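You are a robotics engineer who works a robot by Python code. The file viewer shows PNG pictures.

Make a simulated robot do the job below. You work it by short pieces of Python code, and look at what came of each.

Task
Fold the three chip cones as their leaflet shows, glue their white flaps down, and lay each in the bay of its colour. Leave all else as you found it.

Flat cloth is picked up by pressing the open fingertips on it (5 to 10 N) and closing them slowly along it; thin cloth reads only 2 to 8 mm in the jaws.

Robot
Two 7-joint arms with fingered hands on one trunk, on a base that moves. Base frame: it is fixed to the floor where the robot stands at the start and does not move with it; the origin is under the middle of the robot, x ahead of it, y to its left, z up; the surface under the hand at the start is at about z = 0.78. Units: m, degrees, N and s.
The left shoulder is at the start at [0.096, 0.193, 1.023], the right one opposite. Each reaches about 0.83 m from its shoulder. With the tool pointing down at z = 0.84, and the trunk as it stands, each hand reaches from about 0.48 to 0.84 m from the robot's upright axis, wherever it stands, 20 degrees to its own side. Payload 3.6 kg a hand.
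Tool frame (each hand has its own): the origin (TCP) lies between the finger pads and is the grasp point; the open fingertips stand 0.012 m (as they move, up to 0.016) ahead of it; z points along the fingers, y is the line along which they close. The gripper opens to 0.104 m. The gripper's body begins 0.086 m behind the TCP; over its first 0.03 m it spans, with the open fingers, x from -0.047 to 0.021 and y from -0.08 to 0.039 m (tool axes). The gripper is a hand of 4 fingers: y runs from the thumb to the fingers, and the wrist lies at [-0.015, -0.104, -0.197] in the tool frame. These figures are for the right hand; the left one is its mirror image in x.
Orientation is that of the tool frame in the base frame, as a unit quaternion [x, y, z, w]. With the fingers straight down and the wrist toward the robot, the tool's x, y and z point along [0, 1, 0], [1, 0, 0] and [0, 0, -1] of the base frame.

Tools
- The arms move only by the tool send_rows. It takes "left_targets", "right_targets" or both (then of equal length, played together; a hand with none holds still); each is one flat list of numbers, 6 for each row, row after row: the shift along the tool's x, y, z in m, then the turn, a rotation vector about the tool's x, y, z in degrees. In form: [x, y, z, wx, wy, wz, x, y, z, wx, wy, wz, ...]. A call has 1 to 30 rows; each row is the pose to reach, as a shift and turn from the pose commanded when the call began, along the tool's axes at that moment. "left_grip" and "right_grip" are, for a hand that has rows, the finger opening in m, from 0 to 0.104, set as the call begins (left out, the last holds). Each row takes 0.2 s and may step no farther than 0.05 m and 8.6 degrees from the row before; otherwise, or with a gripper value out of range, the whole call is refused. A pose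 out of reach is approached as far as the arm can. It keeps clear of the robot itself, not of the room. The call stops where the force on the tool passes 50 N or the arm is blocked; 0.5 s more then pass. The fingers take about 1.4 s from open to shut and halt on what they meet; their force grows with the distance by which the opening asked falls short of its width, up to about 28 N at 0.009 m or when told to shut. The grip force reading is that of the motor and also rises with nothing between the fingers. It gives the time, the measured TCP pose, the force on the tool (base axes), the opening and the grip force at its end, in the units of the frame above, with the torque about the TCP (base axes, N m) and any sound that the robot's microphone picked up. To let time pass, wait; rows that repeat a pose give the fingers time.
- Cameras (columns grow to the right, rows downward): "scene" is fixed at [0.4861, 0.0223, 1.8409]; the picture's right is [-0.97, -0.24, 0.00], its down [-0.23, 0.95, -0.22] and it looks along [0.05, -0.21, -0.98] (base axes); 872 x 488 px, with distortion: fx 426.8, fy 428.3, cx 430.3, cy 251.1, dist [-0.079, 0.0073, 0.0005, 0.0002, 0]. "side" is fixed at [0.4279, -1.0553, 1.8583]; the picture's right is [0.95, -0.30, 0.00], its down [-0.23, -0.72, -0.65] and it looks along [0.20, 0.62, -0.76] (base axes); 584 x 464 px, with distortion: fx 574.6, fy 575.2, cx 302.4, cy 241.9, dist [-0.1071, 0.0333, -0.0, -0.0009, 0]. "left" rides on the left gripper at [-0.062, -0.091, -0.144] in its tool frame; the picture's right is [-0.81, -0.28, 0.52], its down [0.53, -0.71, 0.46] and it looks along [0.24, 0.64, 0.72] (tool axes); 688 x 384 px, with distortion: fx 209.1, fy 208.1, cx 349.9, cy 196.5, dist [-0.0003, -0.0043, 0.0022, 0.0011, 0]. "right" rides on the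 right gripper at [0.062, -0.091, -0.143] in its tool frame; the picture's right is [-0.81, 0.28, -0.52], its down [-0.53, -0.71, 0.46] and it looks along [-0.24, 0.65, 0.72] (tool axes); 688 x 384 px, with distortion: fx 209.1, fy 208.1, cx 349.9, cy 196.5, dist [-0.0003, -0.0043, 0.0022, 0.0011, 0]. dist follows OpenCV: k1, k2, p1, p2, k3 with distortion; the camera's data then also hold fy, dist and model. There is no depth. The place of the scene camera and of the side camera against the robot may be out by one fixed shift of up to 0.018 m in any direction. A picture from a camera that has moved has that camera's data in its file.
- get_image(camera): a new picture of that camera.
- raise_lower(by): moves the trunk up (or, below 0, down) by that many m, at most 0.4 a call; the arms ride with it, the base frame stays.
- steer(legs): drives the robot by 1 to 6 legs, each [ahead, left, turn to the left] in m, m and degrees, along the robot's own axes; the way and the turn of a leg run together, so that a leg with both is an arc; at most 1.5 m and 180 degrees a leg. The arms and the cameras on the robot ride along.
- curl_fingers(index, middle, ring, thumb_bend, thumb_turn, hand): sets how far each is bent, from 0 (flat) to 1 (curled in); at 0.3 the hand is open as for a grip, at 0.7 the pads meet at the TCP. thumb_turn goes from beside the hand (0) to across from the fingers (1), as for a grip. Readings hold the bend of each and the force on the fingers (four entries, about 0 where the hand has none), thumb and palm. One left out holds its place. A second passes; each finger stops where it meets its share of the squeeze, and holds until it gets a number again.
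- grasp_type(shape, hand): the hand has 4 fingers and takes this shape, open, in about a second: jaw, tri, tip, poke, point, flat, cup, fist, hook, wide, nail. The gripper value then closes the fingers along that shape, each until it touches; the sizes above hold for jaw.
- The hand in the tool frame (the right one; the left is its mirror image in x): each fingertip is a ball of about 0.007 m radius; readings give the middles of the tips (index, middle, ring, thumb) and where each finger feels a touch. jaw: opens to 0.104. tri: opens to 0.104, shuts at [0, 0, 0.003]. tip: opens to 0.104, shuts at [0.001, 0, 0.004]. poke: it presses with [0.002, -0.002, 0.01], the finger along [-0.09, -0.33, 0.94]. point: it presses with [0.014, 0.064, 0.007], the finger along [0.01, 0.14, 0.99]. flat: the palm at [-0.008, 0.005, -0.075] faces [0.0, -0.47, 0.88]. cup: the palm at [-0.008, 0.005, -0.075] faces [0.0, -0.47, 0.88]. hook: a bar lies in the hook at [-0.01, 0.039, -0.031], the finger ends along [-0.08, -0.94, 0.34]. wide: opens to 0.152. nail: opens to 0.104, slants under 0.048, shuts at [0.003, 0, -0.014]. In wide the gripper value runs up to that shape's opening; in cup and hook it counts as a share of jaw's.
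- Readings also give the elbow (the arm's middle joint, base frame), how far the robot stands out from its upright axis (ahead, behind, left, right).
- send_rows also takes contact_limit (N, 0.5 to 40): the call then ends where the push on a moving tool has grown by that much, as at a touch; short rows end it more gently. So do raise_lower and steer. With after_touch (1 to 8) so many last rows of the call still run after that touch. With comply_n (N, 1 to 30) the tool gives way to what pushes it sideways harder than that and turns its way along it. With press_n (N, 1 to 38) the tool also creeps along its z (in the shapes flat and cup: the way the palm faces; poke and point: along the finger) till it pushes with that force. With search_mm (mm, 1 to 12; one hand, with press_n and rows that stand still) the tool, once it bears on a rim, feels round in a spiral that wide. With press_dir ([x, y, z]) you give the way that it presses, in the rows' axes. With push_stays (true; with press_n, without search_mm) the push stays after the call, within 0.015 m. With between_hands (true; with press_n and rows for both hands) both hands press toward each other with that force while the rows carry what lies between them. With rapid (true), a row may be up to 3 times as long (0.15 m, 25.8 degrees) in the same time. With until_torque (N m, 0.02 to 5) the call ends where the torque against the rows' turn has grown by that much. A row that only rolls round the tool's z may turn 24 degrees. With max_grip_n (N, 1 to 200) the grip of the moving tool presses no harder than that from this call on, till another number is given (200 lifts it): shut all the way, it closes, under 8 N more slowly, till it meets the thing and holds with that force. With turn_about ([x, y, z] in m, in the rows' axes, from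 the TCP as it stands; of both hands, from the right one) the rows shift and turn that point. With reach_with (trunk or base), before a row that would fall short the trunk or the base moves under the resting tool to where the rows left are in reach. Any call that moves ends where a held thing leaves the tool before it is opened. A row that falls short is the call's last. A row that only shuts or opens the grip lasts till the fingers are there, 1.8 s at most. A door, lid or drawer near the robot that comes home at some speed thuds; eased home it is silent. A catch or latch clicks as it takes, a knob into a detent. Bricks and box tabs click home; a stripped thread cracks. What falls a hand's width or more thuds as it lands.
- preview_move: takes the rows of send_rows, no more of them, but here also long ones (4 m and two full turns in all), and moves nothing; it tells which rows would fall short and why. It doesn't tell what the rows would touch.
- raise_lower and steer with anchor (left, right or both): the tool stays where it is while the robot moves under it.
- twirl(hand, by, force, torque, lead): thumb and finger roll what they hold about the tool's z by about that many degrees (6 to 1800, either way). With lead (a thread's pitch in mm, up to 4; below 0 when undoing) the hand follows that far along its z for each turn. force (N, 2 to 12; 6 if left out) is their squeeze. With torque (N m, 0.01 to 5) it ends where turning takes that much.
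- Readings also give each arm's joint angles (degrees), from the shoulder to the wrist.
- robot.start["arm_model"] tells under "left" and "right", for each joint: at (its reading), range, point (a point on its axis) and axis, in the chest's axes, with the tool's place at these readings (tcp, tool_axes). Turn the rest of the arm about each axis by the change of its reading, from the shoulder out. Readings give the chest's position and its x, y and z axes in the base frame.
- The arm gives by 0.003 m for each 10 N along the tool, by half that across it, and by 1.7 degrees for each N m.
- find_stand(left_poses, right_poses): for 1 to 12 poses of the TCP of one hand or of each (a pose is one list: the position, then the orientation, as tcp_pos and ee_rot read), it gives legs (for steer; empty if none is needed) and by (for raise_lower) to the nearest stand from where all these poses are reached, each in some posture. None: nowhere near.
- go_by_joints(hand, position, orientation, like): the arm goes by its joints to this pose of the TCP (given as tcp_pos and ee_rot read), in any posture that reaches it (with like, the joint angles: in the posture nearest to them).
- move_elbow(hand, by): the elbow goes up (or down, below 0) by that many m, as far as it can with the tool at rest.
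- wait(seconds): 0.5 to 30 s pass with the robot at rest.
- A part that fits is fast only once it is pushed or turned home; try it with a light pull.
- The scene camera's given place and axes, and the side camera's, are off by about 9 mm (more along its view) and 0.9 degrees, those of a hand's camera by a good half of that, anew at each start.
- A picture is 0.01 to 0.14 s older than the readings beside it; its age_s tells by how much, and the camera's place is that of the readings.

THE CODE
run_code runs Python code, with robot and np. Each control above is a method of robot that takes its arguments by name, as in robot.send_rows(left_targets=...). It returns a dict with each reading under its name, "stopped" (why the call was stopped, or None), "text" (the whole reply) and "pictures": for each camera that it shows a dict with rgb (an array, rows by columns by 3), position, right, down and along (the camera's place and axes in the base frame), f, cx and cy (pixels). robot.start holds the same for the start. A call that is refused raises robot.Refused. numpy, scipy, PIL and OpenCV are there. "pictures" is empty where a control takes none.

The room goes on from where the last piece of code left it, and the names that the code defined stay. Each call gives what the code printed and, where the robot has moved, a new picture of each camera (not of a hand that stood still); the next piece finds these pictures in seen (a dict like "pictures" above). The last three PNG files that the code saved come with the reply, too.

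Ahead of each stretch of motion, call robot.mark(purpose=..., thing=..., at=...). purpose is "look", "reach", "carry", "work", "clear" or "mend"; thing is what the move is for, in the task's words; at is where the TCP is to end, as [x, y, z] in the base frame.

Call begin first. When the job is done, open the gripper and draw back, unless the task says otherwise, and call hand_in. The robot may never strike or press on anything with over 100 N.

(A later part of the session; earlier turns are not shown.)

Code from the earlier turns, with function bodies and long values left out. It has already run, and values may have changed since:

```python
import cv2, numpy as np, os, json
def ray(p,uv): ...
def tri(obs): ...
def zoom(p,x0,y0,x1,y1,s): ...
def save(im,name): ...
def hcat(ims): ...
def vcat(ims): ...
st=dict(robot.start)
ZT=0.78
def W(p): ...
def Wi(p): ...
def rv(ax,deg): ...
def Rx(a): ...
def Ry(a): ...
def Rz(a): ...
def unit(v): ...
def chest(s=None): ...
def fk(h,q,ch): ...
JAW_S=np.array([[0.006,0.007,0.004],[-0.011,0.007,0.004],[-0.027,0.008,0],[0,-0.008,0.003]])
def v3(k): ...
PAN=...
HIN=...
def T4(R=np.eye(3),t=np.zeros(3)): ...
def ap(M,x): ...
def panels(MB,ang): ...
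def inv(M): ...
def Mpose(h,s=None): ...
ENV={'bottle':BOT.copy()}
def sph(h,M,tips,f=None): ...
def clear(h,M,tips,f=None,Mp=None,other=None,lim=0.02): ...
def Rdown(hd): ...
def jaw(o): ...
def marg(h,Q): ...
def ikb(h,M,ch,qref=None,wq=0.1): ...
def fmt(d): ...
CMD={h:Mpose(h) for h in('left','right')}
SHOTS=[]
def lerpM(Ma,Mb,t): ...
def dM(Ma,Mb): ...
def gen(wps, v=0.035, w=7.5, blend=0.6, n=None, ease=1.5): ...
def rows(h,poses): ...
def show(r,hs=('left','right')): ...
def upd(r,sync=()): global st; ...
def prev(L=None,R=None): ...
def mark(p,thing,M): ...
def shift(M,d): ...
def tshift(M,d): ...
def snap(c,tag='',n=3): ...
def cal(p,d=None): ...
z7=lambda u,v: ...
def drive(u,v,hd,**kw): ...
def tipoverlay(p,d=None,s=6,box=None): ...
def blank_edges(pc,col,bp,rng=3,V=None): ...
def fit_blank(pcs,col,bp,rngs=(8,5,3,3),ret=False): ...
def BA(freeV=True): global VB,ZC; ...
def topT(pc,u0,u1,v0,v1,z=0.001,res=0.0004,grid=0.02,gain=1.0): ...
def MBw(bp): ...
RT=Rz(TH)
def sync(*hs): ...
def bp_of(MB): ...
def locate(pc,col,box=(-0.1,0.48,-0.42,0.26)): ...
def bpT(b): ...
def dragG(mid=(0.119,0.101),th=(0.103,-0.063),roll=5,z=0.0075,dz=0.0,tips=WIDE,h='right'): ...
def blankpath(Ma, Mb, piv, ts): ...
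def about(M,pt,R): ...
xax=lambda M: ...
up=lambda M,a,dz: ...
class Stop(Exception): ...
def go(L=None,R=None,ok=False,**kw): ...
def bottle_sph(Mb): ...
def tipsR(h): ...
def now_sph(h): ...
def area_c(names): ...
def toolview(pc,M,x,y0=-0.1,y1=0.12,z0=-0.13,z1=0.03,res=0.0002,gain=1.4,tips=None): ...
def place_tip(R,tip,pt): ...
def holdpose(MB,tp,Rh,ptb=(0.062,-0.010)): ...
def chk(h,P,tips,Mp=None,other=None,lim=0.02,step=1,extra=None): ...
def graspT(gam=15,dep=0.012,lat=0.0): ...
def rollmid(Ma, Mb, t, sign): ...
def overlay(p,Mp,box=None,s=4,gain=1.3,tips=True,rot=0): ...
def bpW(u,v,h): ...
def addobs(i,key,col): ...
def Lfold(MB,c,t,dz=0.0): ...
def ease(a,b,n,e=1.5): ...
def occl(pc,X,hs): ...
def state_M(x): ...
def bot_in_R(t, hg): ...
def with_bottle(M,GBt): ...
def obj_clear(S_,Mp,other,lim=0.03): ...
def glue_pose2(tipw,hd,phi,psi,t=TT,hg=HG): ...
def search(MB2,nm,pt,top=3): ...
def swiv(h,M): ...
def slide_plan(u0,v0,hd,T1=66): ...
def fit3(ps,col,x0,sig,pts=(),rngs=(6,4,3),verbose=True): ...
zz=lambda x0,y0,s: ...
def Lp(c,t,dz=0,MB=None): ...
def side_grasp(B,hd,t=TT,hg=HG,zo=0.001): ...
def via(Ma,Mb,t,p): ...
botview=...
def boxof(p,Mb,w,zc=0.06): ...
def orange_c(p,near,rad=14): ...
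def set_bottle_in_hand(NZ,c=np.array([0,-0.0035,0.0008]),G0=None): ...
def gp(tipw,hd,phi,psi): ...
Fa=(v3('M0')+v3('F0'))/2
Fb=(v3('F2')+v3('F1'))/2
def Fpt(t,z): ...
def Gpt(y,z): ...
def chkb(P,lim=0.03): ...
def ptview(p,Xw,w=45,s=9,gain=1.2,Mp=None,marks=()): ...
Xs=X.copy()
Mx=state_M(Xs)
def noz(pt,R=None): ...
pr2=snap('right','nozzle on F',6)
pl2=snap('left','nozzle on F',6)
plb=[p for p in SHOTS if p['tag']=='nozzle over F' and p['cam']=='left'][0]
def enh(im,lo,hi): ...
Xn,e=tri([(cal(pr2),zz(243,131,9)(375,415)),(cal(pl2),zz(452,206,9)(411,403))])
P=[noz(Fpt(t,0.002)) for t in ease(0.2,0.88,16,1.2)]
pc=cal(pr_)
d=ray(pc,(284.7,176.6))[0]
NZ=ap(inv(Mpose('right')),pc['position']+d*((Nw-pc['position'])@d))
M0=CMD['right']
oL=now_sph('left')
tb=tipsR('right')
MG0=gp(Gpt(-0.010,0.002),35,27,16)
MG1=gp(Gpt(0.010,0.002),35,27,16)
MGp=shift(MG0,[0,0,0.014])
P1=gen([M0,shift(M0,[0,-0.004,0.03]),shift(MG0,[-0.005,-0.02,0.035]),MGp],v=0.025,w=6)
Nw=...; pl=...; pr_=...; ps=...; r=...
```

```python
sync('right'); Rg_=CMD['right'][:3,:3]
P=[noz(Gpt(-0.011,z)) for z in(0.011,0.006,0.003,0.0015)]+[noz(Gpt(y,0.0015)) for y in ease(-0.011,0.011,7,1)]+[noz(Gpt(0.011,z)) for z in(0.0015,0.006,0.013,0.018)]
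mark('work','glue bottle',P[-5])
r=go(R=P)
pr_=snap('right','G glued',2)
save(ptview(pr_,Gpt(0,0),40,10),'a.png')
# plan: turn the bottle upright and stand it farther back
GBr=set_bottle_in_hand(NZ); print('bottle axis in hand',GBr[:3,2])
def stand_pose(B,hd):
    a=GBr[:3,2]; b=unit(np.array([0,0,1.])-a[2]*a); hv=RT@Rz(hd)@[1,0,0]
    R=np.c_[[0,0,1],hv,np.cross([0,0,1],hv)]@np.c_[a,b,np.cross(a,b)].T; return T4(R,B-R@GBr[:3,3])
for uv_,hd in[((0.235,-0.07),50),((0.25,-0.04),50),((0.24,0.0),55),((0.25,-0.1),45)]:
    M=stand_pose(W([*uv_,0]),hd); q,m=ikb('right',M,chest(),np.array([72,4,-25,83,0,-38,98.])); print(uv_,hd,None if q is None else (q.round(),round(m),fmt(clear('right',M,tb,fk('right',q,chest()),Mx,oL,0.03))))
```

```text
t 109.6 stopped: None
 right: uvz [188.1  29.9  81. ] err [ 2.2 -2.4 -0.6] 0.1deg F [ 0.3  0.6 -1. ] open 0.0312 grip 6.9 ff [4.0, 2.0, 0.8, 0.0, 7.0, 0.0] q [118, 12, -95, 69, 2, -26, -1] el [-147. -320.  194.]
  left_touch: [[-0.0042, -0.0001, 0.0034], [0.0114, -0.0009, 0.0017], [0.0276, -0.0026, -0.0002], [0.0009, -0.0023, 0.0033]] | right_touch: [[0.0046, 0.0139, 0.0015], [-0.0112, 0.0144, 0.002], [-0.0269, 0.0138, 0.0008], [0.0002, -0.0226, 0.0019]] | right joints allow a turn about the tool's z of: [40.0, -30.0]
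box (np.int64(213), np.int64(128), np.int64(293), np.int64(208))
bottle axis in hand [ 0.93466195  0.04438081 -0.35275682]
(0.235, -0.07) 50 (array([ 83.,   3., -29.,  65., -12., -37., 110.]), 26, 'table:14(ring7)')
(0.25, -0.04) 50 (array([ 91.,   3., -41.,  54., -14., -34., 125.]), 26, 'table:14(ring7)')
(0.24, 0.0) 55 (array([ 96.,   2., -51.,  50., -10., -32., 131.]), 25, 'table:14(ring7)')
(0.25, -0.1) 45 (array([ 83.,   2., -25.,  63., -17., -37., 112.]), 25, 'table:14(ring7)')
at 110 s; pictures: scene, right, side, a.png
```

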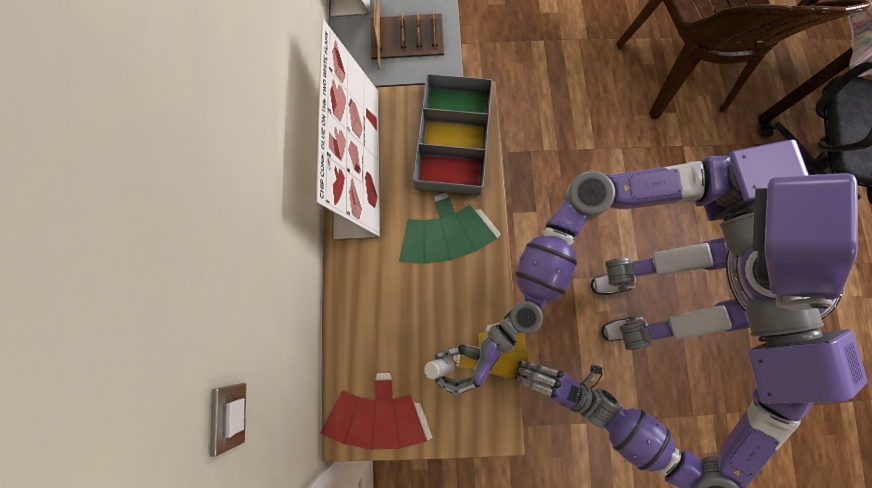

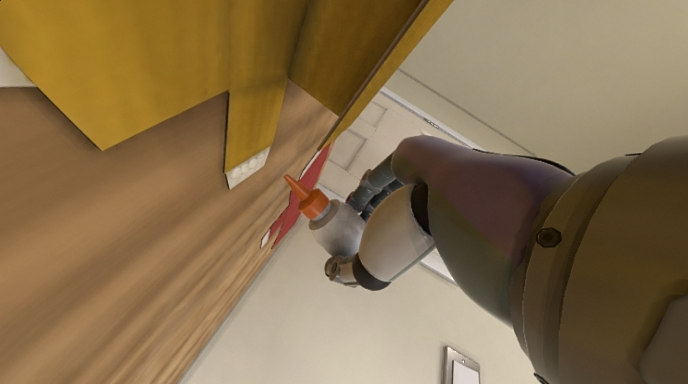

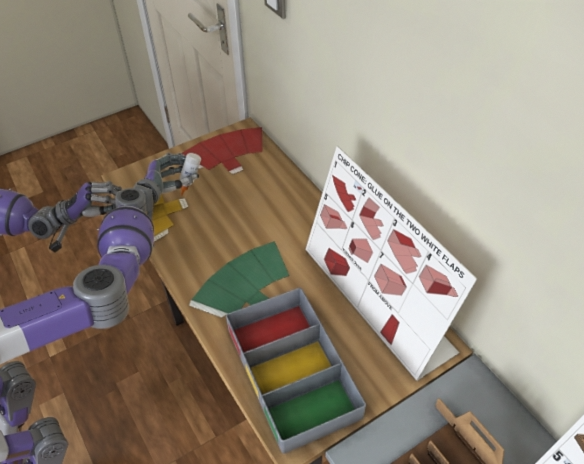

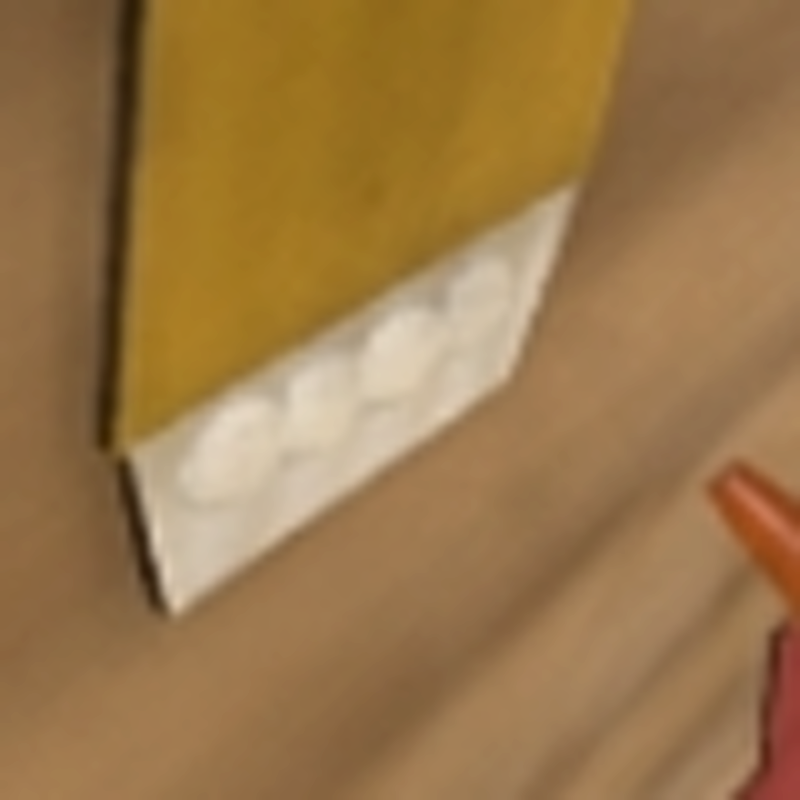

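```python
sync('right'); M0=CMD['right']; TMP=W([0.25,-0.04,0]); Ms=stand_pose(TMP,50); Msp=shift(Ms,[0,0,0.012])
wp=[M0,shift(M0,[0.003,-0.012,0.025])]+[T4(rollmid(M0,Ms,t,1),W(p)) for t,p in[(0.2,[0.195,-0.03,0.135]),(0.5,[0.21,-0.06,0.14]),(0.85,[0.24,-0.05,0.10])]]+[Msp]
P1=gen(wp,v=0.035,w=8.2,ease=1.2)
Q=chk('right',P1+[Ms],tb,Mp=Mx,other=oL,lim=0.03); chkb(P1); r=prev(R=P1+[Ms])
if 'every row is in reach' in r['text']:
    mark('carry','glue bottle',Ms)
    r=go(R=P1)
    pr_=snap('right','bottle upright',1); pl=snap('left','bottle upright',1)
    Mb=Mpose('right')@GBr; save(hcat([botview(pr_,Mb),botview(pl,Mb,9,50)]),'a.png')
```

```text
right 24 rows margin 28 maxstep 8 (array([120.,  13., -96.,  71.,   5., -26.,  -2.]), array([ 93.,   5., -46.,  54., -13., -35., 130.]))
    table:14(ring7@23)
    bottle table:3(b@22)
preview: every row is in reach
right fingertips at the last pose, as now bent (base frame): [[0.582, 0.024, 0.832], [0.58, 0.017, 0.816], [0.577, 0.009, 0.801], [0.539, 0.04, 0.824]]
t 114.7 stopped: None
 right: uvz [252.  -41.4  58.3] err [-0.2  1.4  0.6] 0.4deg F [ 0.8 -0.3 -1.1] open 0.0314 grip 6.9 ff [3.6, 2.1, 1.0, 0.0, 6.7, 0.0] q [89, -1, -31, 56, -16, -35, 115] el [-198. -268.   72.]
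  left_touch: [[-0.0042, -0.0002, 0.0042], [0.0114, -0.0005, 0.0018], [0.0273, -0.002, -0.0001], [0.001, -0.0019, 0.0038]] | right_touch: [[0.0057, 0.0139, 0.002], [-0.0112, 0.0143, 0.0023], [-0.027, 0.0142, 0.0013], [-0.0002, -0.0224, 0.0026]] | right joints allow a turn about the tool's z of: [70.0, -70.0]
at 115 s; pictures: scene, right, side, a.png
```

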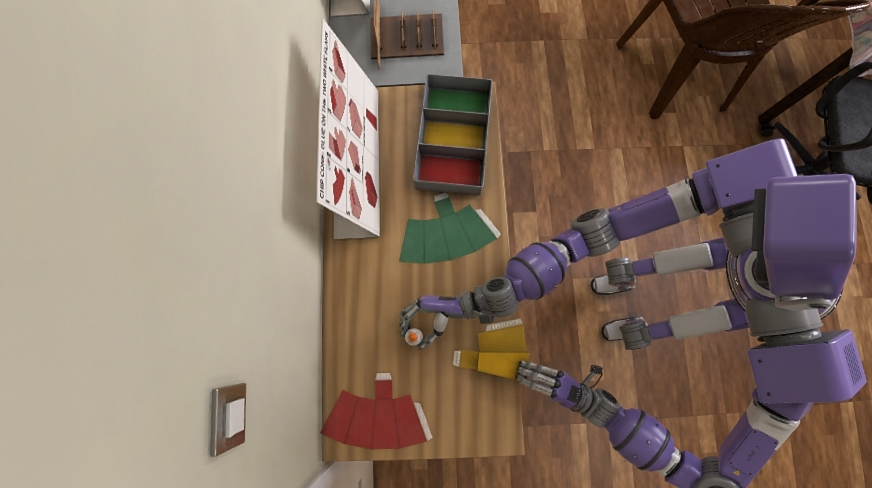

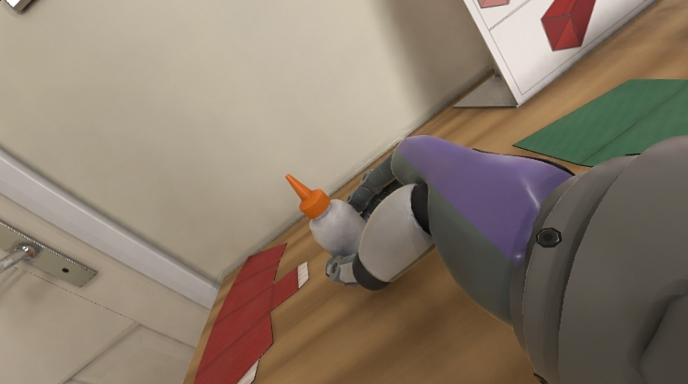

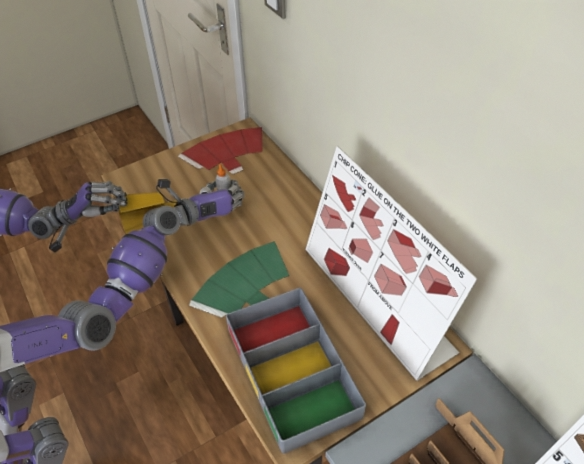

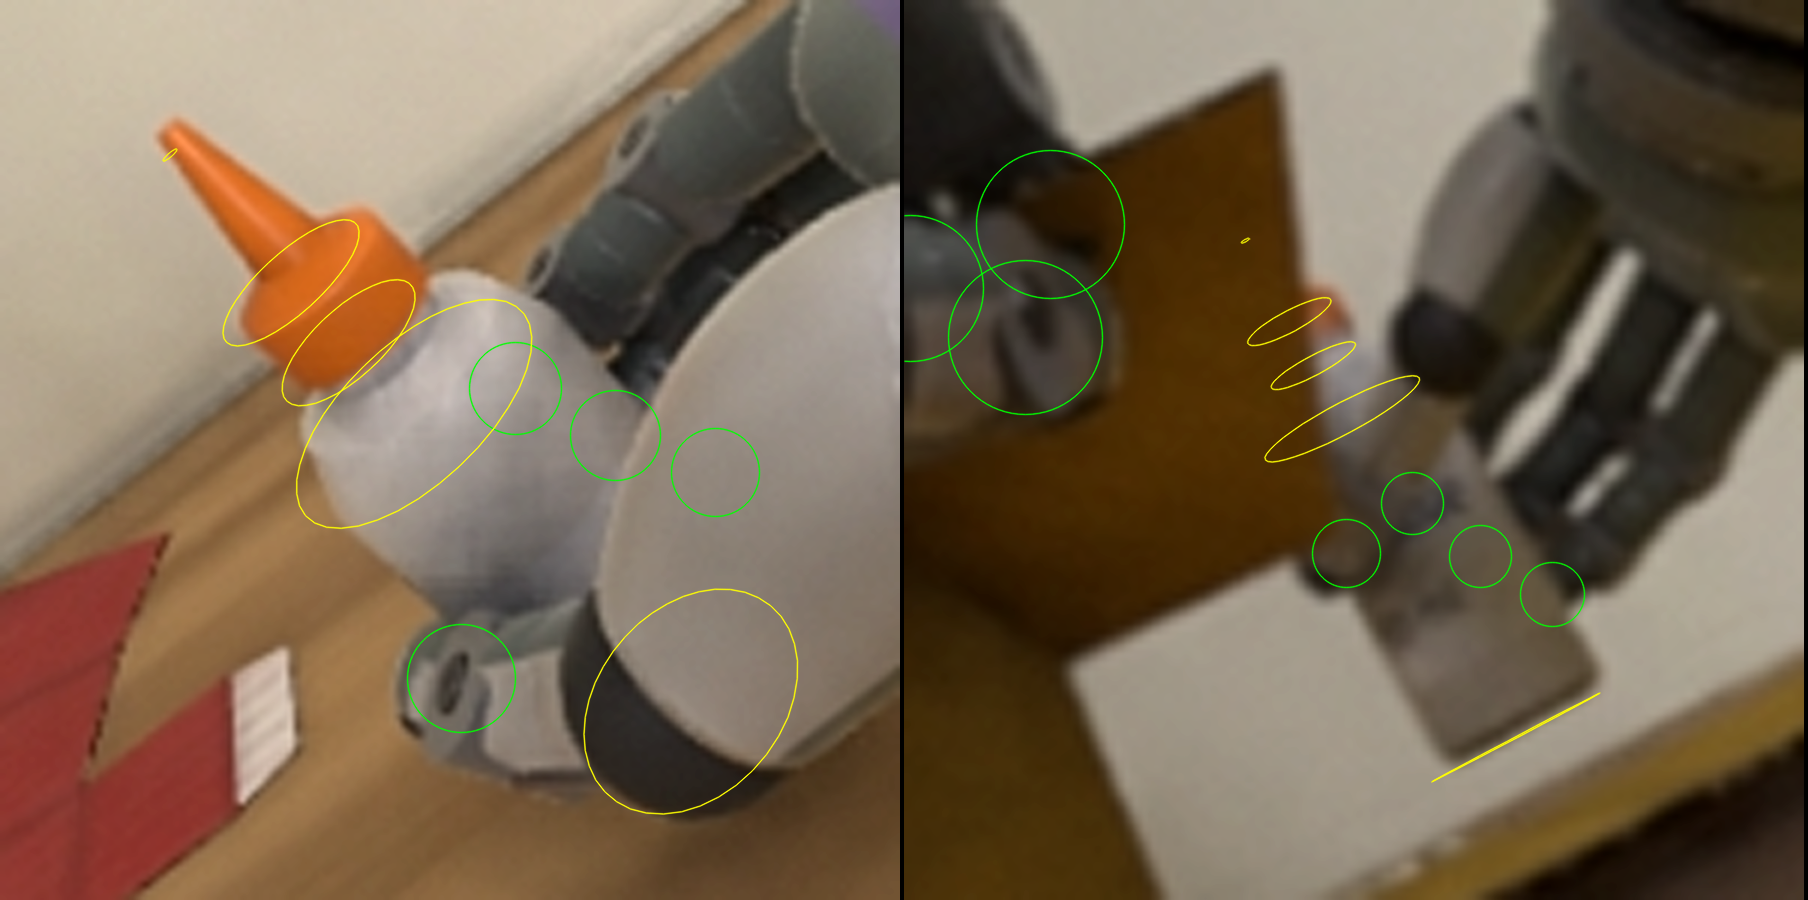

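```python
sync('right'); mark('carry','glue bottle',Ms)
r=go(R=[lerpM(CMD['right'],shift(Ms,[0,0,-0.004]),t) for t in(0.3,0.55,0.7,0.85,1.0)],contact_limit=2.0,ok=True)
M0=Mpose('right'); Mb=M0@GBr; print('bottle bottom',Wi(Mb[:3,3])); ENV['bottle']=np.r_[Mb[:2,3],ZT]; BYAW=np.degrees(np.arctan2(Mb[1,0],Mb[0,0])); print(BYAW)
sync('right'); M0=CMD['right']
Mo=shift(tshift(M0,[0,0,-0.055]),[0,0,0.01])
Rflat=lambda hd,sl:Rdown(hd)@Rx(sl-28)
Mst=T4(Rflat(45,22),W([0.0,-0.16,0.07]))
P1=[M0]*2+gen([M0,Mo,via(Mo,Mst,0.45,[0.11,-0.14,0.10]),Mst],v=0.035,w=8.2,ease=1.2)
chk('right',P1,jaw(0.07),Mp=Mx,other=oL,lim=0.03); r=prev(R=P1)
if 'every row is in reach' in r['text']:
    mark('clear','glue bottle',Mst)
    r=go(R=P1,right_grip=0.07,max_grip_n=200)
    mark('reach','yellow chip cone',Mst)
    r=upd(robot.grasp_type(shape='flat',hand='right')); print(r['time_s'],r['right_fingertips'],r['right_bend'])
    pl=snap('left','flat',1)
```

```text
t 116.4 stopped: stopped in row 5 (right hand): the force on the tool changed by as much as was asked; the commanded pose now lies on the row's line, as far along as the tool got
 right: uvz [250.7 -43.2  45. ] err [-1.5 -0.4  3.3] 0.3deg F [-0.6  0.8  0.5] open 0.0291 grip 6.9 ff [3.2, 2.6, 0.7, 0.1, 6.7, 0.0] q [88, -1, -30, 54, -17, -33, 115] el [-199. -271.   66.]
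  left_touch: [[-0.0044, -0.0006, 0.0033], [0.0104, -0.0013, 0.0019], [0.0268, -0.0033, 0.0006], [0.0006, -0.0018, 0.0035]] | right_touch: [[0.0041, 0.0138, 0.003], [-0.0104, 0.0143, 0.003], [-0.0268, 0.0145, 0.0009], [0.0, -0.0217, 0.0015]] | right joints allow a turn about the tool's z of: [70.0, -60.0] | stopped in row 5 (right hand): the force on the tool changed by as much as was asked; the commanded pose now lies on the row's line, as far along as the tool got
bottle bottom [ 0.24854453 -0.04024954 -0.00068078]
-15.78680166117982
right 18 rows margin 22 maxstep 11 (array([ 88.,  -1., -30.,  54., -17., -33., 115.]), array([ 92.,  38., -41., 112.,  58., -81.,  16.]))
    table:14(ring7@0) bottle:13(th8@0)
preview: every row is in reach
right fingertips at the last pose, as now bent (base frame): [[0.357, -0.134, 0.847], [0.37, -0.141, 0.849], [0.385, -0.151, 0.852], [0.338, -0.176, 0.845]]
t 121.5 stopped: None
 right: uvz [   1.5 -159.9   71.6] err [1.5 0.1 1.6] 0.6deg F [ 0.3  0.2 -0.4] open 0.0691 grip 0.1 ff [0.1, 0.0, 0.0, 0.0, 0.0, 0.1] q [105, 46, -59, 112, 65, -69, 22] el [-204. -502.  168.]
  left_touch: [[-0.0033, 0.0002, 0.0033], [0.0109, -0.0008, 0.0017], [0.0268, -0.0017, -0.0004], [0.0013, -0.0018, 0.0027]] | right joints allow a turn about the tool's z of: [150.0, -180.0]
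122.4 [[0.0114, 0.0918, -0.0204], [-0.0112, 0.103, -0.0162], [-0.0319, 0.0909, -0.0182], [0.0451, 0.0531, -0.0455]] [0.05, 0.03, 0.06, 0.34, 0.22]
at 122 s; pictures: scene, right, side
```

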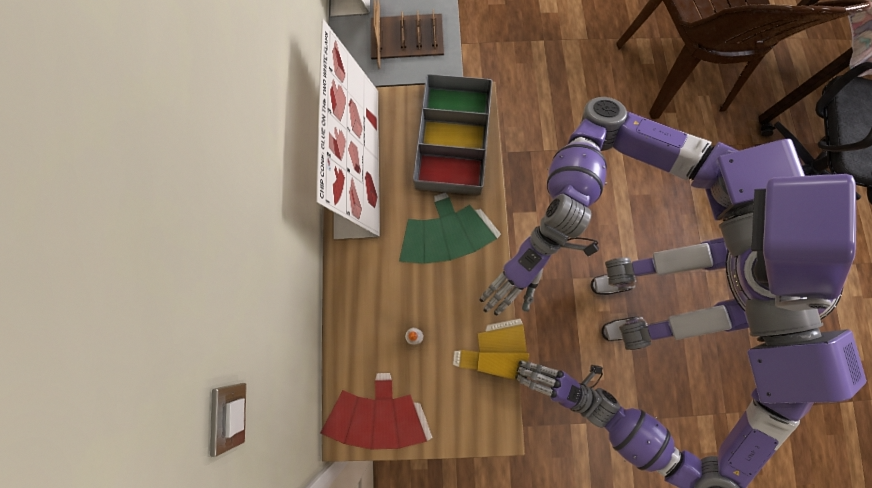

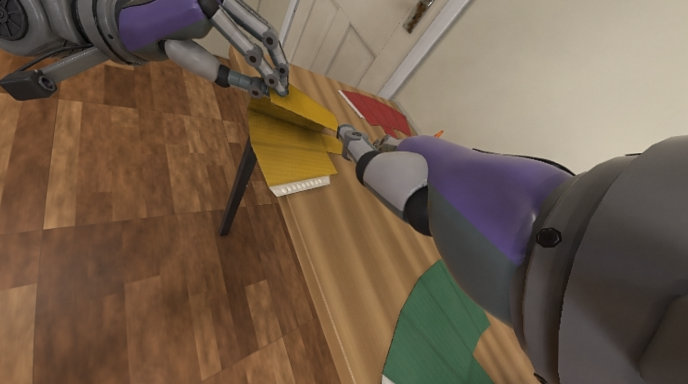

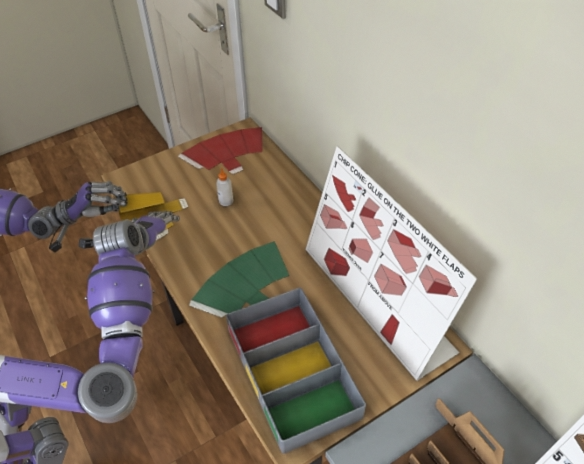

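```python
pr_=snap('right','flat',1); ps=snap('scene','flat',1)
X=fit3([pl,pr_,ps],'yellow',Xs,[.003,.003,1.5,.001,.3,.3,3,3,.1,.01,.1,.01],rngs=(4,3)); Xs=X.copy(); Xs[3:6]=0.0015,0,0; Mx=state_M(Xs)
def tips_now(h):
    r=robot.preview_move(**{h+'_targets':[0]*6}); T=np.array([v for k,v in r.items() if 'fingertips' in k][0]); return ap(inv(CMD[h]),T)
sync(); print(tips_now('right').round(4))
ML=Mpose('left')
for y in(-0.0585,-0.0525): print('thumb at',y,(Wi(ap(ML,[0,y,0.002]))*1e3).round(1),'nail',(Wi(ap(ML,[0,y-0.009,0.008]))*1e3).round(1))
print('A mouth',(Wi(ap(Mx['A'],[v3('M1'),v3('M0')]))*1e3).round(1))
save(topT(cal(pr_),-0.04,0.10,-0.12,0.06,z=0.0005,res=0.0002,grid=0.01),'a.png')
PT_=np.array([[0.0114,0.0918,-0.0204],[-0.011,0.0,-0.035],[-0.03,0.0,-0.035],[0.045,0.053,-0.0455]])
def hloc(k,Mp):
    par,a,b=HIN[k]; a,b=v3(a),v3(b)
    if k in 'AF': a,b=b,a
    e1=unit(b-a); c=np.mean([v3(i) for i in PAN[k]],0)-a; e2=unit(c-(c@e1)*e1)
    return lambda s,rho,n: ap(Mp[k],a+s*e1+rho*e2+[0,0,n])
def Atip(MB,th,d,rho,gap=0,C=90,T=90): return hloc('A',panels(MB,dict(C=C,T=T,A=th)))(rho*0.107+d,rho,-0.0085-gap)
def Rp(tipw,hd,sl,roll=0): return place_tip(Rflat(hd,sl)@rv([0,0.88,0.47],roll),PT_[0],tipw)
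MBa=Mx['B']; ax=MBa[:3,0]; MBb=T4(t=0.016*ax)@MBa
tA0=Atip(MBa,0,0.007,0.05,0.005); print('tip start',Wi(tA0))
M0=CMD['right']; MA0=Rp(tA0,28,8)
P1=gen([M0,Rp(tA0+RT@[-0.035,-0.04,0.035],35,15),Rp(tA0+RT@[-0.028,-0.012,-0.002],28,8),MA0],v=0.028,w=7)
oL=now_sph('left'); chk('right',P1,PT_,Mp=Mx,other=oL,lim=0.02)
MA1=Rp(tA0+[0,0,0.024],30,10); MA2=T4(t=0.022*ax)@MA1
ths=ease(24,87,13); f=(ths-24)/63
PA=[Rp(Atip(MBb,t,0.013+0.025*g,0.048-0.008*g),30+48*g,10+15*g) for t,g in zip(ths,f)]
ML2=T4(t=0.016*ax)@ML; tL=JAW_S.copy(); tL[3]=[0,-0.055,0.002]
print(dM(MA2,Rp(Atip(MBb,24,0.013,0.048),30,10)))
chk('right',PA,PT_,Mp=[panels(MBb,dict(C=90,T=90,A=t)) for t in ths],other=sph('left',ML2,tL),lim=0.02)
r=prev(R=P1+[MA1,MA2]+PA); r=prev(L=[ML2])
```

```text
fit n 351 u,v,z mm [-18.6  38.4   1.2] hd,pitch,roll [-8.6  0.2 -0.2] {'C': 89.4, 'T': 90.9, 'A': 0.1, 'F': 0.0, 'E': 0.0, 'G': 0.0}
[[ 0.0119  0.0907 -0.0188]
 [-0.0104  0.1017 -0.0146]
 [-0.0312  0.0894 -0.0169]
 [ 0.0458  0.0535 -0.0448]]
thumb at -0.0585 [-9.5 41.2  6.5] nail [-5.9 39.8 -3.6]
thumb at -0.0525 [-8.4 40.4 12.4] nail [-4.8 39.1  2.3]
A mouth [[-23.2   5.8   1.5]
 [-19.5 -63.    1.6]]
tip start [-0.01330932 -0.0447763  -0.012     ]
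right 10 rows margin 6 maxstep 11 (array([103.,  46., -58., 114.,  63., -69.,  24.]), array([ 71.,  35., -63., 128.,   2., -72.,  55.]))
    A:-0(idx6@9) F:6(idx5@9) table:6(idx7@9)
(np.float64(0.0035361859348494134), np.float64(0.0))
right 13 rows margin 18 maxstep 8 (array([ 80.,  37., -62., 126.,  16., -71.,  52.]), array([100.,  28., -54.,  84.,  81., -72., -27.]))
    table:8(idx7@0) A:-6(idx5@0) F:-4(idx4@2) T:11(idx6@12)
preview: every row is in reach
right fingertips at the last pose, as now bent (base frame): [[0.345, 0.001, 0.819], [0.366, 0.013, 0.816], [0.388, 0.002, 0.817], [0.313, -0.04, 0.843]]
preview: every row is in reach
left fingertips at the last pose, as now bent (base frame): [[0.321, 0.03, 0.847], [0.321, 0.045, 0.848], [0.322, 0.062, 0.848], [0.318, 0.036, 0.837]]
at 122 s; pictures: scene, side, a.png
```

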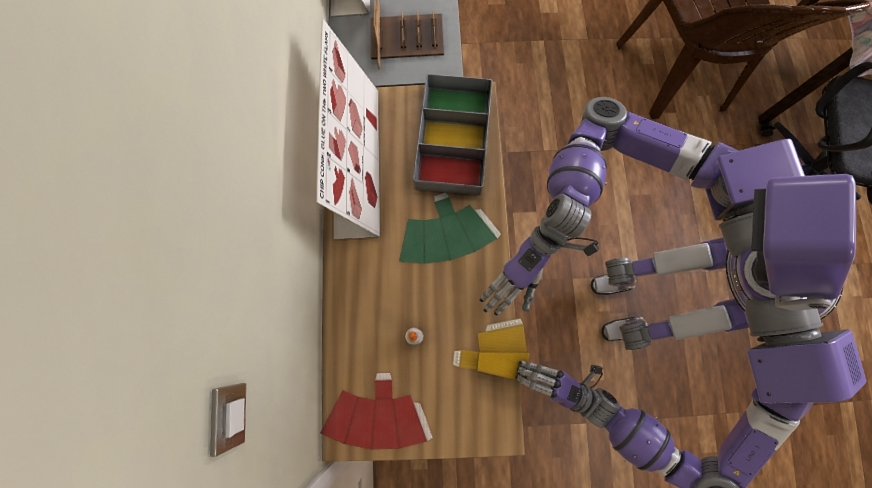

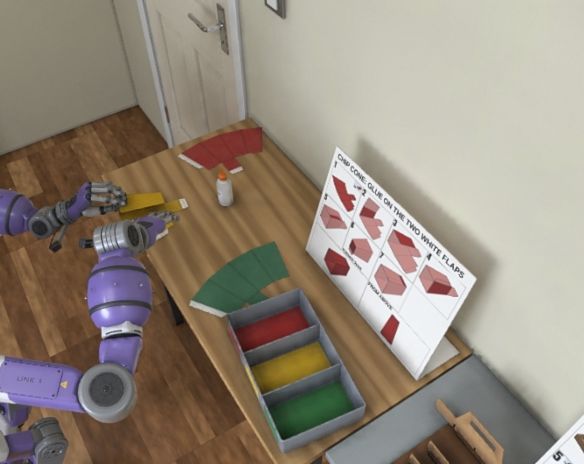

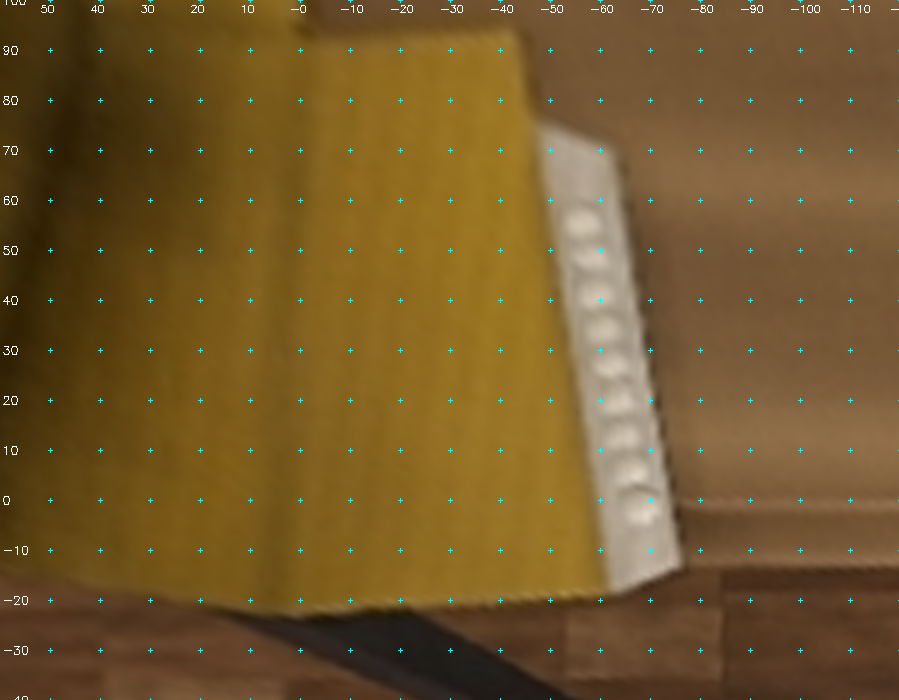

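```python
MA0=Rp(tA0,30,0)
P1=gen([M0,Rp(tA0+RT@[-0.035,-0.04,0.035],37,12),Rp(tA0+RT@[-0.026,-0.014,-0.002],30,0),MA0],v=0.03,w=7.5,ease=1.2)
MA1=Rp(tA0+[0,0,0.024],31,2); MA2=T4(t=0.022*ax)@MA1
P2=gen([MA0,MA1,MA2],v=0.009,ease=1.2); n2=len(P2); PL2=[ML]*(n2-4)+[lerpM(ML,ML2,t) for t in(0.15,0.5,0.85,1)]
print(n2,[ (Wi(ap(M,PT_[0]))*1e3).round(0).tolist() for M in P2]); r=prev(R=P1+P2)
if 'every row is in reach' in r['text']:
    mark('reach','yellow chip cone',MA0)
    r=upd(robot.curl_fingers(middle=1.0,ring=1.0,hand='right'))
    r=go(R=P1); print(r['right_fingertips'],r['right_bend'])
    pr_=snap('right','under A',1); pl=snap('left','under A',1)
    print('tip',(Wi(ap(Mpose('right'),r['right_fingertips'][0]))*1e3).round(1))
    save(overlay(pl,Mx,(330,130,688,384),4,1.6),'a.png')
```

```text
7 [[-13.0, -45.0, -9.0], [-13.0, -45.0, -1.0], [-13.0, -45.0, 6.0], [-10.0, -45.0, 10.0], [-3.0, -46.0, 12.0], [5.0, -48.0, 12.0], [8.0, -48.0, 12.0]]
preview: every row is in reach
right fingertips at the last pose, as now bent (base frame): [[0.33, -0.044, 0.79], [0.354, -0.05, 0.791], [0.361, -0.073, 0.788], [0.274, -0.053, 0.797]]
t 126.2 stopped: None
 right: uvz [-71.  -89.6 -74.7] err [-1.5  0.8 -1.6] 0.6deg F [-0.1 -0.2 -0.3] open 0.0381 grip 0.1 ff [0.3, 0.1, 0.1, 0.1, 0.1, 0.0] q [69, 39, -68, 126, -10, -61, 63] el [-285. -476.   29.]
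  left_touch: [[-0.0038, 0.0004, 0.0042], [0.0115, -0.0011, 0.0019], [0.0263, -0.002, 0.0004], [0.0014, -0.0017, 0.003]] | right joints allow a turn about the tool's z of: [110.0, -90.0]
[[0.0126, 0.0962, -0.0251], [-0.0104, -0.0182, -0.0425], [-0.0234, -0.0217, -0.0468], [0.041, 0.0568, -0.0499]] [0.01, 0.92, 0.92, 0.34, 0.15]
tip [-13.6 -41.6  -8. ]
at 126 s; pictures: scene, right, side, a.png
```

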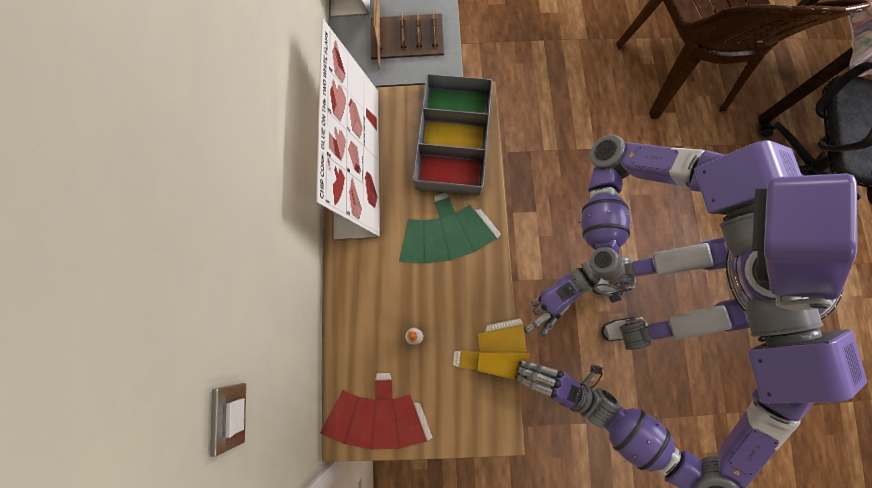

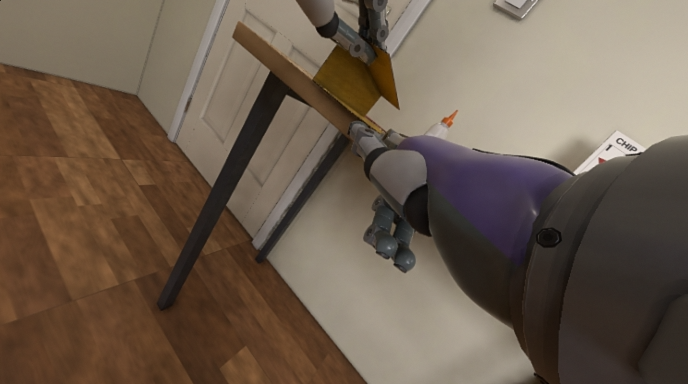

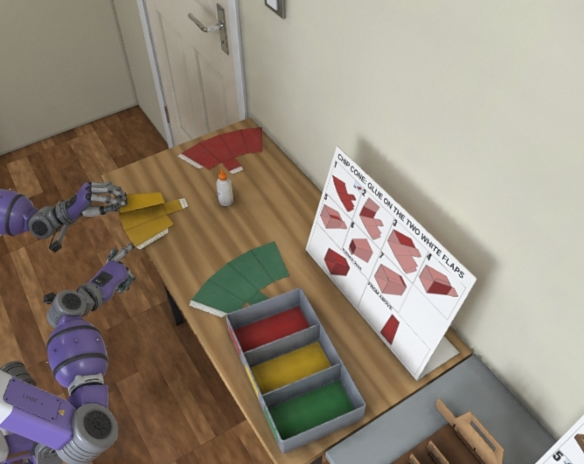

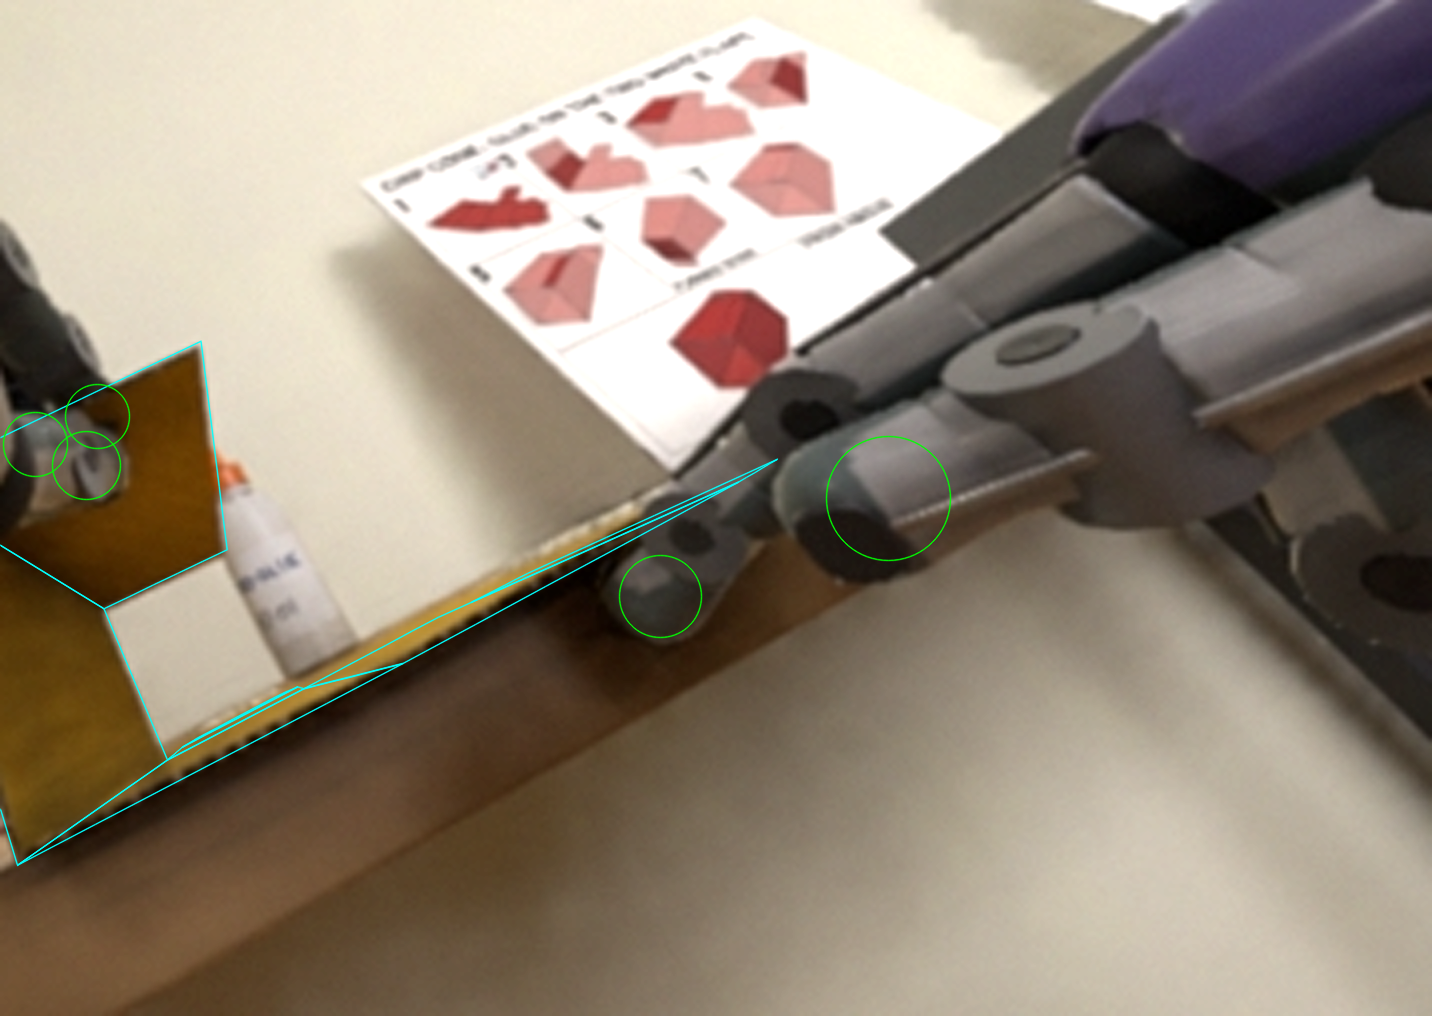

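```python
import inspect
np.set_printoptions(suppress=True,precision=4,linewidth=160)
def tb(M): return (Wi(M[:3,3])*1e3).round(1)
for n in ['MA0','MA1','MA2','ML','ML2','MBa','MBb']:
    M=globals()[n]; print(n,tb(M)); print((RT.T@M[:3,:3]).round(2))
print('PT_',PT_); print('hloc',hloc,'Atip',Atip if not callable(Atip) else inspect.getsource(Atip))
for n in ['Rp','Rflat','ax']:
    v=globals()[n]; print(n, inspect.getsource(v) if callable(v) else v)
print(len(P2),len(PL2),len(PA))
print([tb(M) for M in P2]); print([tb(M) for M in PL2])
print([ (Wi(ap(M,PT_[0]))*1e3).round(1) for M in PA])
print({k:v for k,v in st.items() if k not in('pictures','text')})
print(st.get('text'))
```

```text
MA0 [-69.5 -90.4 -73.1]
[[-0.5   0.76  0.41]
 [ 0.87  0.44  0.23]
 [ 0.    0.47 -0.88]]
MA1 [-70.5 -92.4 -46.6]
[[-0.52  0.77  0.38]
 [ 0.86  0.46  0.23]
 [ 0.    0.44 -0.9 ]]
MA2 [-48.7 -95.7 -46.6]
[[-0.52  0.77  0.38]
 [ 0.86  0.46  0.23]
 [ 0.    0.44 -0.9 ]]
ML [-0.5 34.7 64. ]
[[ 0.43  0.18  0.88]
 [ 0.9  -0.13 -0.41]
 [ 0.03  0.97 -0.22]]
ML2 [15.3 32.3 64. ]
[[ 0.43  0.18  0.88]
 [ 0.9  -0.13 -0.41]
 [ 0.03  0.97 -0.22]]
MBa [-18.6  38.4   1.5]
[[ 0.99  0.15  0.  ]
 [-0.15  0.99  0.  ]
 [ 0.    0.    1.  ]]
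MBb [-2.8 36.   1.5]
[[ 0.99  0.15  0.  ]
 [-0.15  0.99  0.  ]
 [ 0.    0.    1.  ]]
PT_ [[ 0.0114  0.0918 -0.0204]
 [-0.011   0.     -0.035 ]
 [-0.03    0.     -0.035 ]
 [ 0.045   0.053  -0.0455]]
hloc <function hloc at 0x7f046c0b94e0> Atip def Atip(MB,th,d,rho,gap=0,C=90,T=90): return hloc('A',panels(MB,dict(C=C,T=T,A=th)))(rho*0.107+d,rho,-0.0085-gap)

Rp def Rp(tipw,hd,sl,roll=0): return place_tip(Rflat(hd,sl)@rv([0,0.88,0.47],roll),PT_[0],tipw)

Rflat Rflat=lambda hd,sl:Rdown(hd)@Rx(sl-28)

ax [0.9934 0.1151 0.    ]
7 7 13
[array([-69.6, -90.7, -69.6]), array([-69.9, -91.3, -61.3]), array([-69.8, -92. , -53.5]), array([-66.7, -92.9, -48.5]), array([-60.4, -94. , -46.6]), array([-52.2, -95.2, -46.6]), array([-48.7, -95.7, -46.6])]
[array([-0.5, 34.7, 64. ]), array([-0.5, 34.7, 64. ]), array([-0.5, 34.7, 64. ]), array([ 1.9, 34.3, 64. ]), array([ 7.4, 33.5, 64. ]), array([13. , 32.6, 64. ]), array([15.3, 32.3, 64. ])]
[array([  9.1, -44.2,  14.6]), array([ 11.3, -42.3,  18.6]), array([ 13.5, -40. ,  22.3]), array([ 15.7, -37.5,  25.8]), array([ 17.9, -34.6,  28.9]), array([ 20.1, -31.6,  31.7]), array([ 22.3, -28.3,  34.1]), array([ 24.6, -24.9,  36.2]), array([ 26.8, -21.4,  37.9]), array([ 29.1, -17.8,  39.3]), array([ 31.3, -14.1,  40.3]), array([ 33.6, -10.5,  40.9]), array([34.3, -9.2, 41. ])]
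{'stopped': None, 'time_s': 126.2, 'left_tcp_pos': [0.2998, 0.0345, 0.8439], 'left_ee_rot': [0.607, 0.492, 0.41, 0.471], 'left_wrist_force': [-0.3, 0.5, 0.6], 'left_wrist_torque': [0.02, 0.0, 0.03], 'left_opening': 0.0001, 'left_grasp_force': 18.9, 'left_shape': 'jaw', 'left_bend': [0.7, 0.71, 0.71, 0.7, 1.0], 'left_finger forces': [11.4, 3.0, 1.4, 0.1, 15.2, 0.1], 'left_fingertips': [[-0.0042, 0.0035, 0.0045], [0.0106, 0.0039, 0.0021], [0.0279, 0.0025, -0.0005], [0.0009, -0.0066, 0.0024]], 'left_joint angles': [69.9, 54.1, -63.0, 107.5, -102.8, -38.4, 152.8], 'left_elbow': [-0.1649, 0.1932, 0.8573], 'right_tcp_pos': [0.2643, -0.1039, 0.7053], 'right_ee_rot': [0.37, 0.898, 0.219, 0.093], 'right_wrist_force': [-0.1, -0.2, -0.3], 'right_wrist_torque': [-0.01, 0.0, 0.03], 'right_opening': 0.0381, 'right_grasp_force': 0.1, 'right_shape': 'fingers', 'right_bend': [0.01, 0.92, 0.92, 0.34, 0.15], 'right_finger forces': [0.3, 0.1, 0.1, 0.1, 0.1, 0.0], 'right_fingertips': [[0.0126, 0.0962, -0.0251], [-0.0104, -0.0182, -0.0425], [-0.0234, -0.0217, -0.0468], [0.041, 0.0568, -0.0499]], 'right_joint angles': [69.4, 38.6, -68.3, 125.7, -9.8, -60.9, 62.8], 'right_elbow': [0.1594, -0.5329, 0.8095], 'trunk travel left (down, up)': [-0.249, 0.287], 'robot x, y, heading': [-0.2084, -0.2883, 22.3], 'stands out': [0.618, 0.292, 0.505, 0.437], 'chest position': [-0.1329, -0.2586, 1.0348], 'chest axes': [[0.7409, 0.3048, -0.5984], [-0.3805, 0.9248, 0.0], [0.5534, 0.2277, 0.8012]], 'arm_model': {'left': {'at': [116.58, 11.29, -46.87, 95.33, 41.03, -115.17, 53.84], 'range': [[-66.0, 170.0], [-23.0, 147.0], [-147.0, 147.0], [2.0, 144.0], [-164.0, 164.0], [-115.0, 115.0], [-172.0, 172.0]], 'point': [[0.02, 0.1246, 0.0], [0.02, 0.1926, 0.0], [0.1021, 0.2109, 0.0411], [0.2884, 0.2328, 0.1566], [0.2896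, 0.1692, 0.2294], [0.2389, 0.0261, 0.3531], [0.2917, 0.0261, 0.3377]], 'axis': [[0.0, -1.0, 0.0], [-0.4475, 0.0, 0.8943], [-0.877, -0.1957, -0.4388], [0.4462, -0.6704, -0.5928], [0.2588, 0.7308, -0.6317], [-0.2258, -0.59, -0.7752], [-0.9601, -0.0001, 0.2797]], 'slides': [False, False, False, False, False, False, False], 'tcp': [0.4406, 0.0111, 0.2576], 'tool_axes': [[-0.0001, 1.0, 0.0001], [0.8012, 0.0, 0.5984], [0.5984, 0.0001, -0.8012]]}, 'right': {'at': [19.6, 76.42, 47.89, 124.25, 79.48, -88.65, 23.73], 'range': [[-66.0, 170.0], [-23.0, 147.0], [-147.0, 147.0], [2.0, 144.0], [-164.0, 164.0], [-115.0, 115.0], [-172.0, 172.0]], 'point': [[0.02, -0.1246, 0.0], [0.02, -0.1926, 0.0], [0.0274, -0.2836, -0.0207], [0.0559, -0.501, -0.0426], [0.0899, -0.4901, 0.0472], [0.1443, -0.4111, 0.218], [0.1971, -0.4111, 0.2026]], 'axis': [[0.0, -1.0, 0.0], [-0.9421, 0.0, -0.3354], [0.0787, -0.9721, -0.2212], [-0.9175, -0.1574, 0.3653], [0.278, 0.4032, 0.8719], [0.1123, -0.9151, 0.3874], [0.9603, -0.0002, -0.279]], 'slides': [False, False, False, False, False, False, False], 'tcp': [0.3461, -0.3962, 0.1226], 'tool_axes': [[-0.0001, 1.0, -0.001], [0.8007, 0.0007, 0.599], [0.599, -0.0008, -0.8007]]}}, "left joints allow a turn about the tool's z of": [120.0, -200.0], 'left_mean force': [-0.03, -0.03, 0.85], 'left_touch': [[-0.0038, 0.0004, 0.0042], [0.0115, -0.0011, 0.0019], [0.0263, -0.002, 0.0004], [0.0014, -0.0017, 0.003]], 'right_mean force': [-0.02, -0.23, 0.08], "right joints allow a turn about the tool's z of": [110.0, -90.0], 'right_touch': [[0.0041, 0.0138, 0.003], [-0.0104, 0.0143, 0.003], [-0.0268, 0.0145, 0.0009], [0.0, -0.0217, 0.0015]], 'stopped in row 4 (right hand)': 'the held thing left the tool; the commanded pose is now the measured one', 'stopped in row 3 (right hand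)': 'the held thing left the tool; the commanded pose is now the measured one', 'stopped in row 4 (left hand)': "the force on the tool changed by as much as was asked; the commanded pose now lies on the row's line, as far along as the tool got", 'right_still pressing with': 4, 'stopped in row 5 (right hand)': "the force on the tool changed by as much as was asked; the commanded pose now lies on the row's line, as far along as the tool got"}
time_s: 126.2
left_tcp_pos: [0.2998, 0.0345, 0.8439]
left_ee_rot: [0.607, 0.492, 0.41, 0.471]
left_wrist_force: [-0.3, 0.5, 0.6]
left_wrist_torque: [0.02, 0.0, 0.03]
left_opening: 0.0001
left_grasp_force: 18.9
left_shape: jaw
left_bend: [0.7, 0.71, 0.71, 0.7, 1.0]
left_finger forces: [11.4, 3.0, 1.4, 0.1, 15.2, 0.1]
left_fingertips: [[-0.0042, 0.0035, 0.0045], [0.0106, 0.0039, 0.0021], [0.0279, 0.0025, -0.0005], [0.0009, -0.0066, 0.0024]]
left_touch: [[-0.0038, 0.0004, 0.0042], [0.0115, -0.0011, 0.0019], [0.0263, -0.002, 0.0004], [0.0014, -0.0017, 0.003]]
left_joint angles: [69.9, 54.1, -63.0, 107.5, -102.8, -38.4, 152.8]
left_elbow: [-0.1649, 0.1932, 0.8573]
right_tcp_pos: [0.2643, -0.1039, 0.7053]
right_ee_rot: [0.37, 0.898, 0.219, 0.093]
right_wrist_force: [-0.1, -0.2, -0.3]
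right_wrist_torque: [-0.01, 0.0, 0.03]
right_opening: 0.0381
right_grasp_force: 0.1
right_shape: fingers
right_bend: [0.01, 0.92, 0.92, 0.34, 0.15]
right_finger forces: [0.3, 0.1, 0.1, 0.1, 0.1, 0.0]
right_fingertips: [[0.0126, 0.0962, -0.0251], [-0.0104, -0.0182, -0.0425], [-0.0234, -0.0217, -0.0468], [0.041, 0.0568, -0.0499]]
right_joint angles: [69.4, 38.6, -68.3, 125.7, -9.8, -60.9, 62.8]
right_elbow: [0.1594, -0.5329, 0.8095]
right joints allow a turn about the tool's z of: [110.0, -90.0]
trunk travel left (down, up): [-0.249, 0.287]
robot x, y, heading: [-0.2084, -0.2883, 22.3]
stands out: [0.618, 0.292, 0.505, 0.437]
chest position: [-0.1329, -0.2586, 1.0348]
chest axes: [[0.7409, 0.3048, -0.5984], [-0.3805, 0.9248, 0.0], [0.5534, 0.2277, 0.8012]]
at 126 s; pictures: none, as the robot has not moved
```

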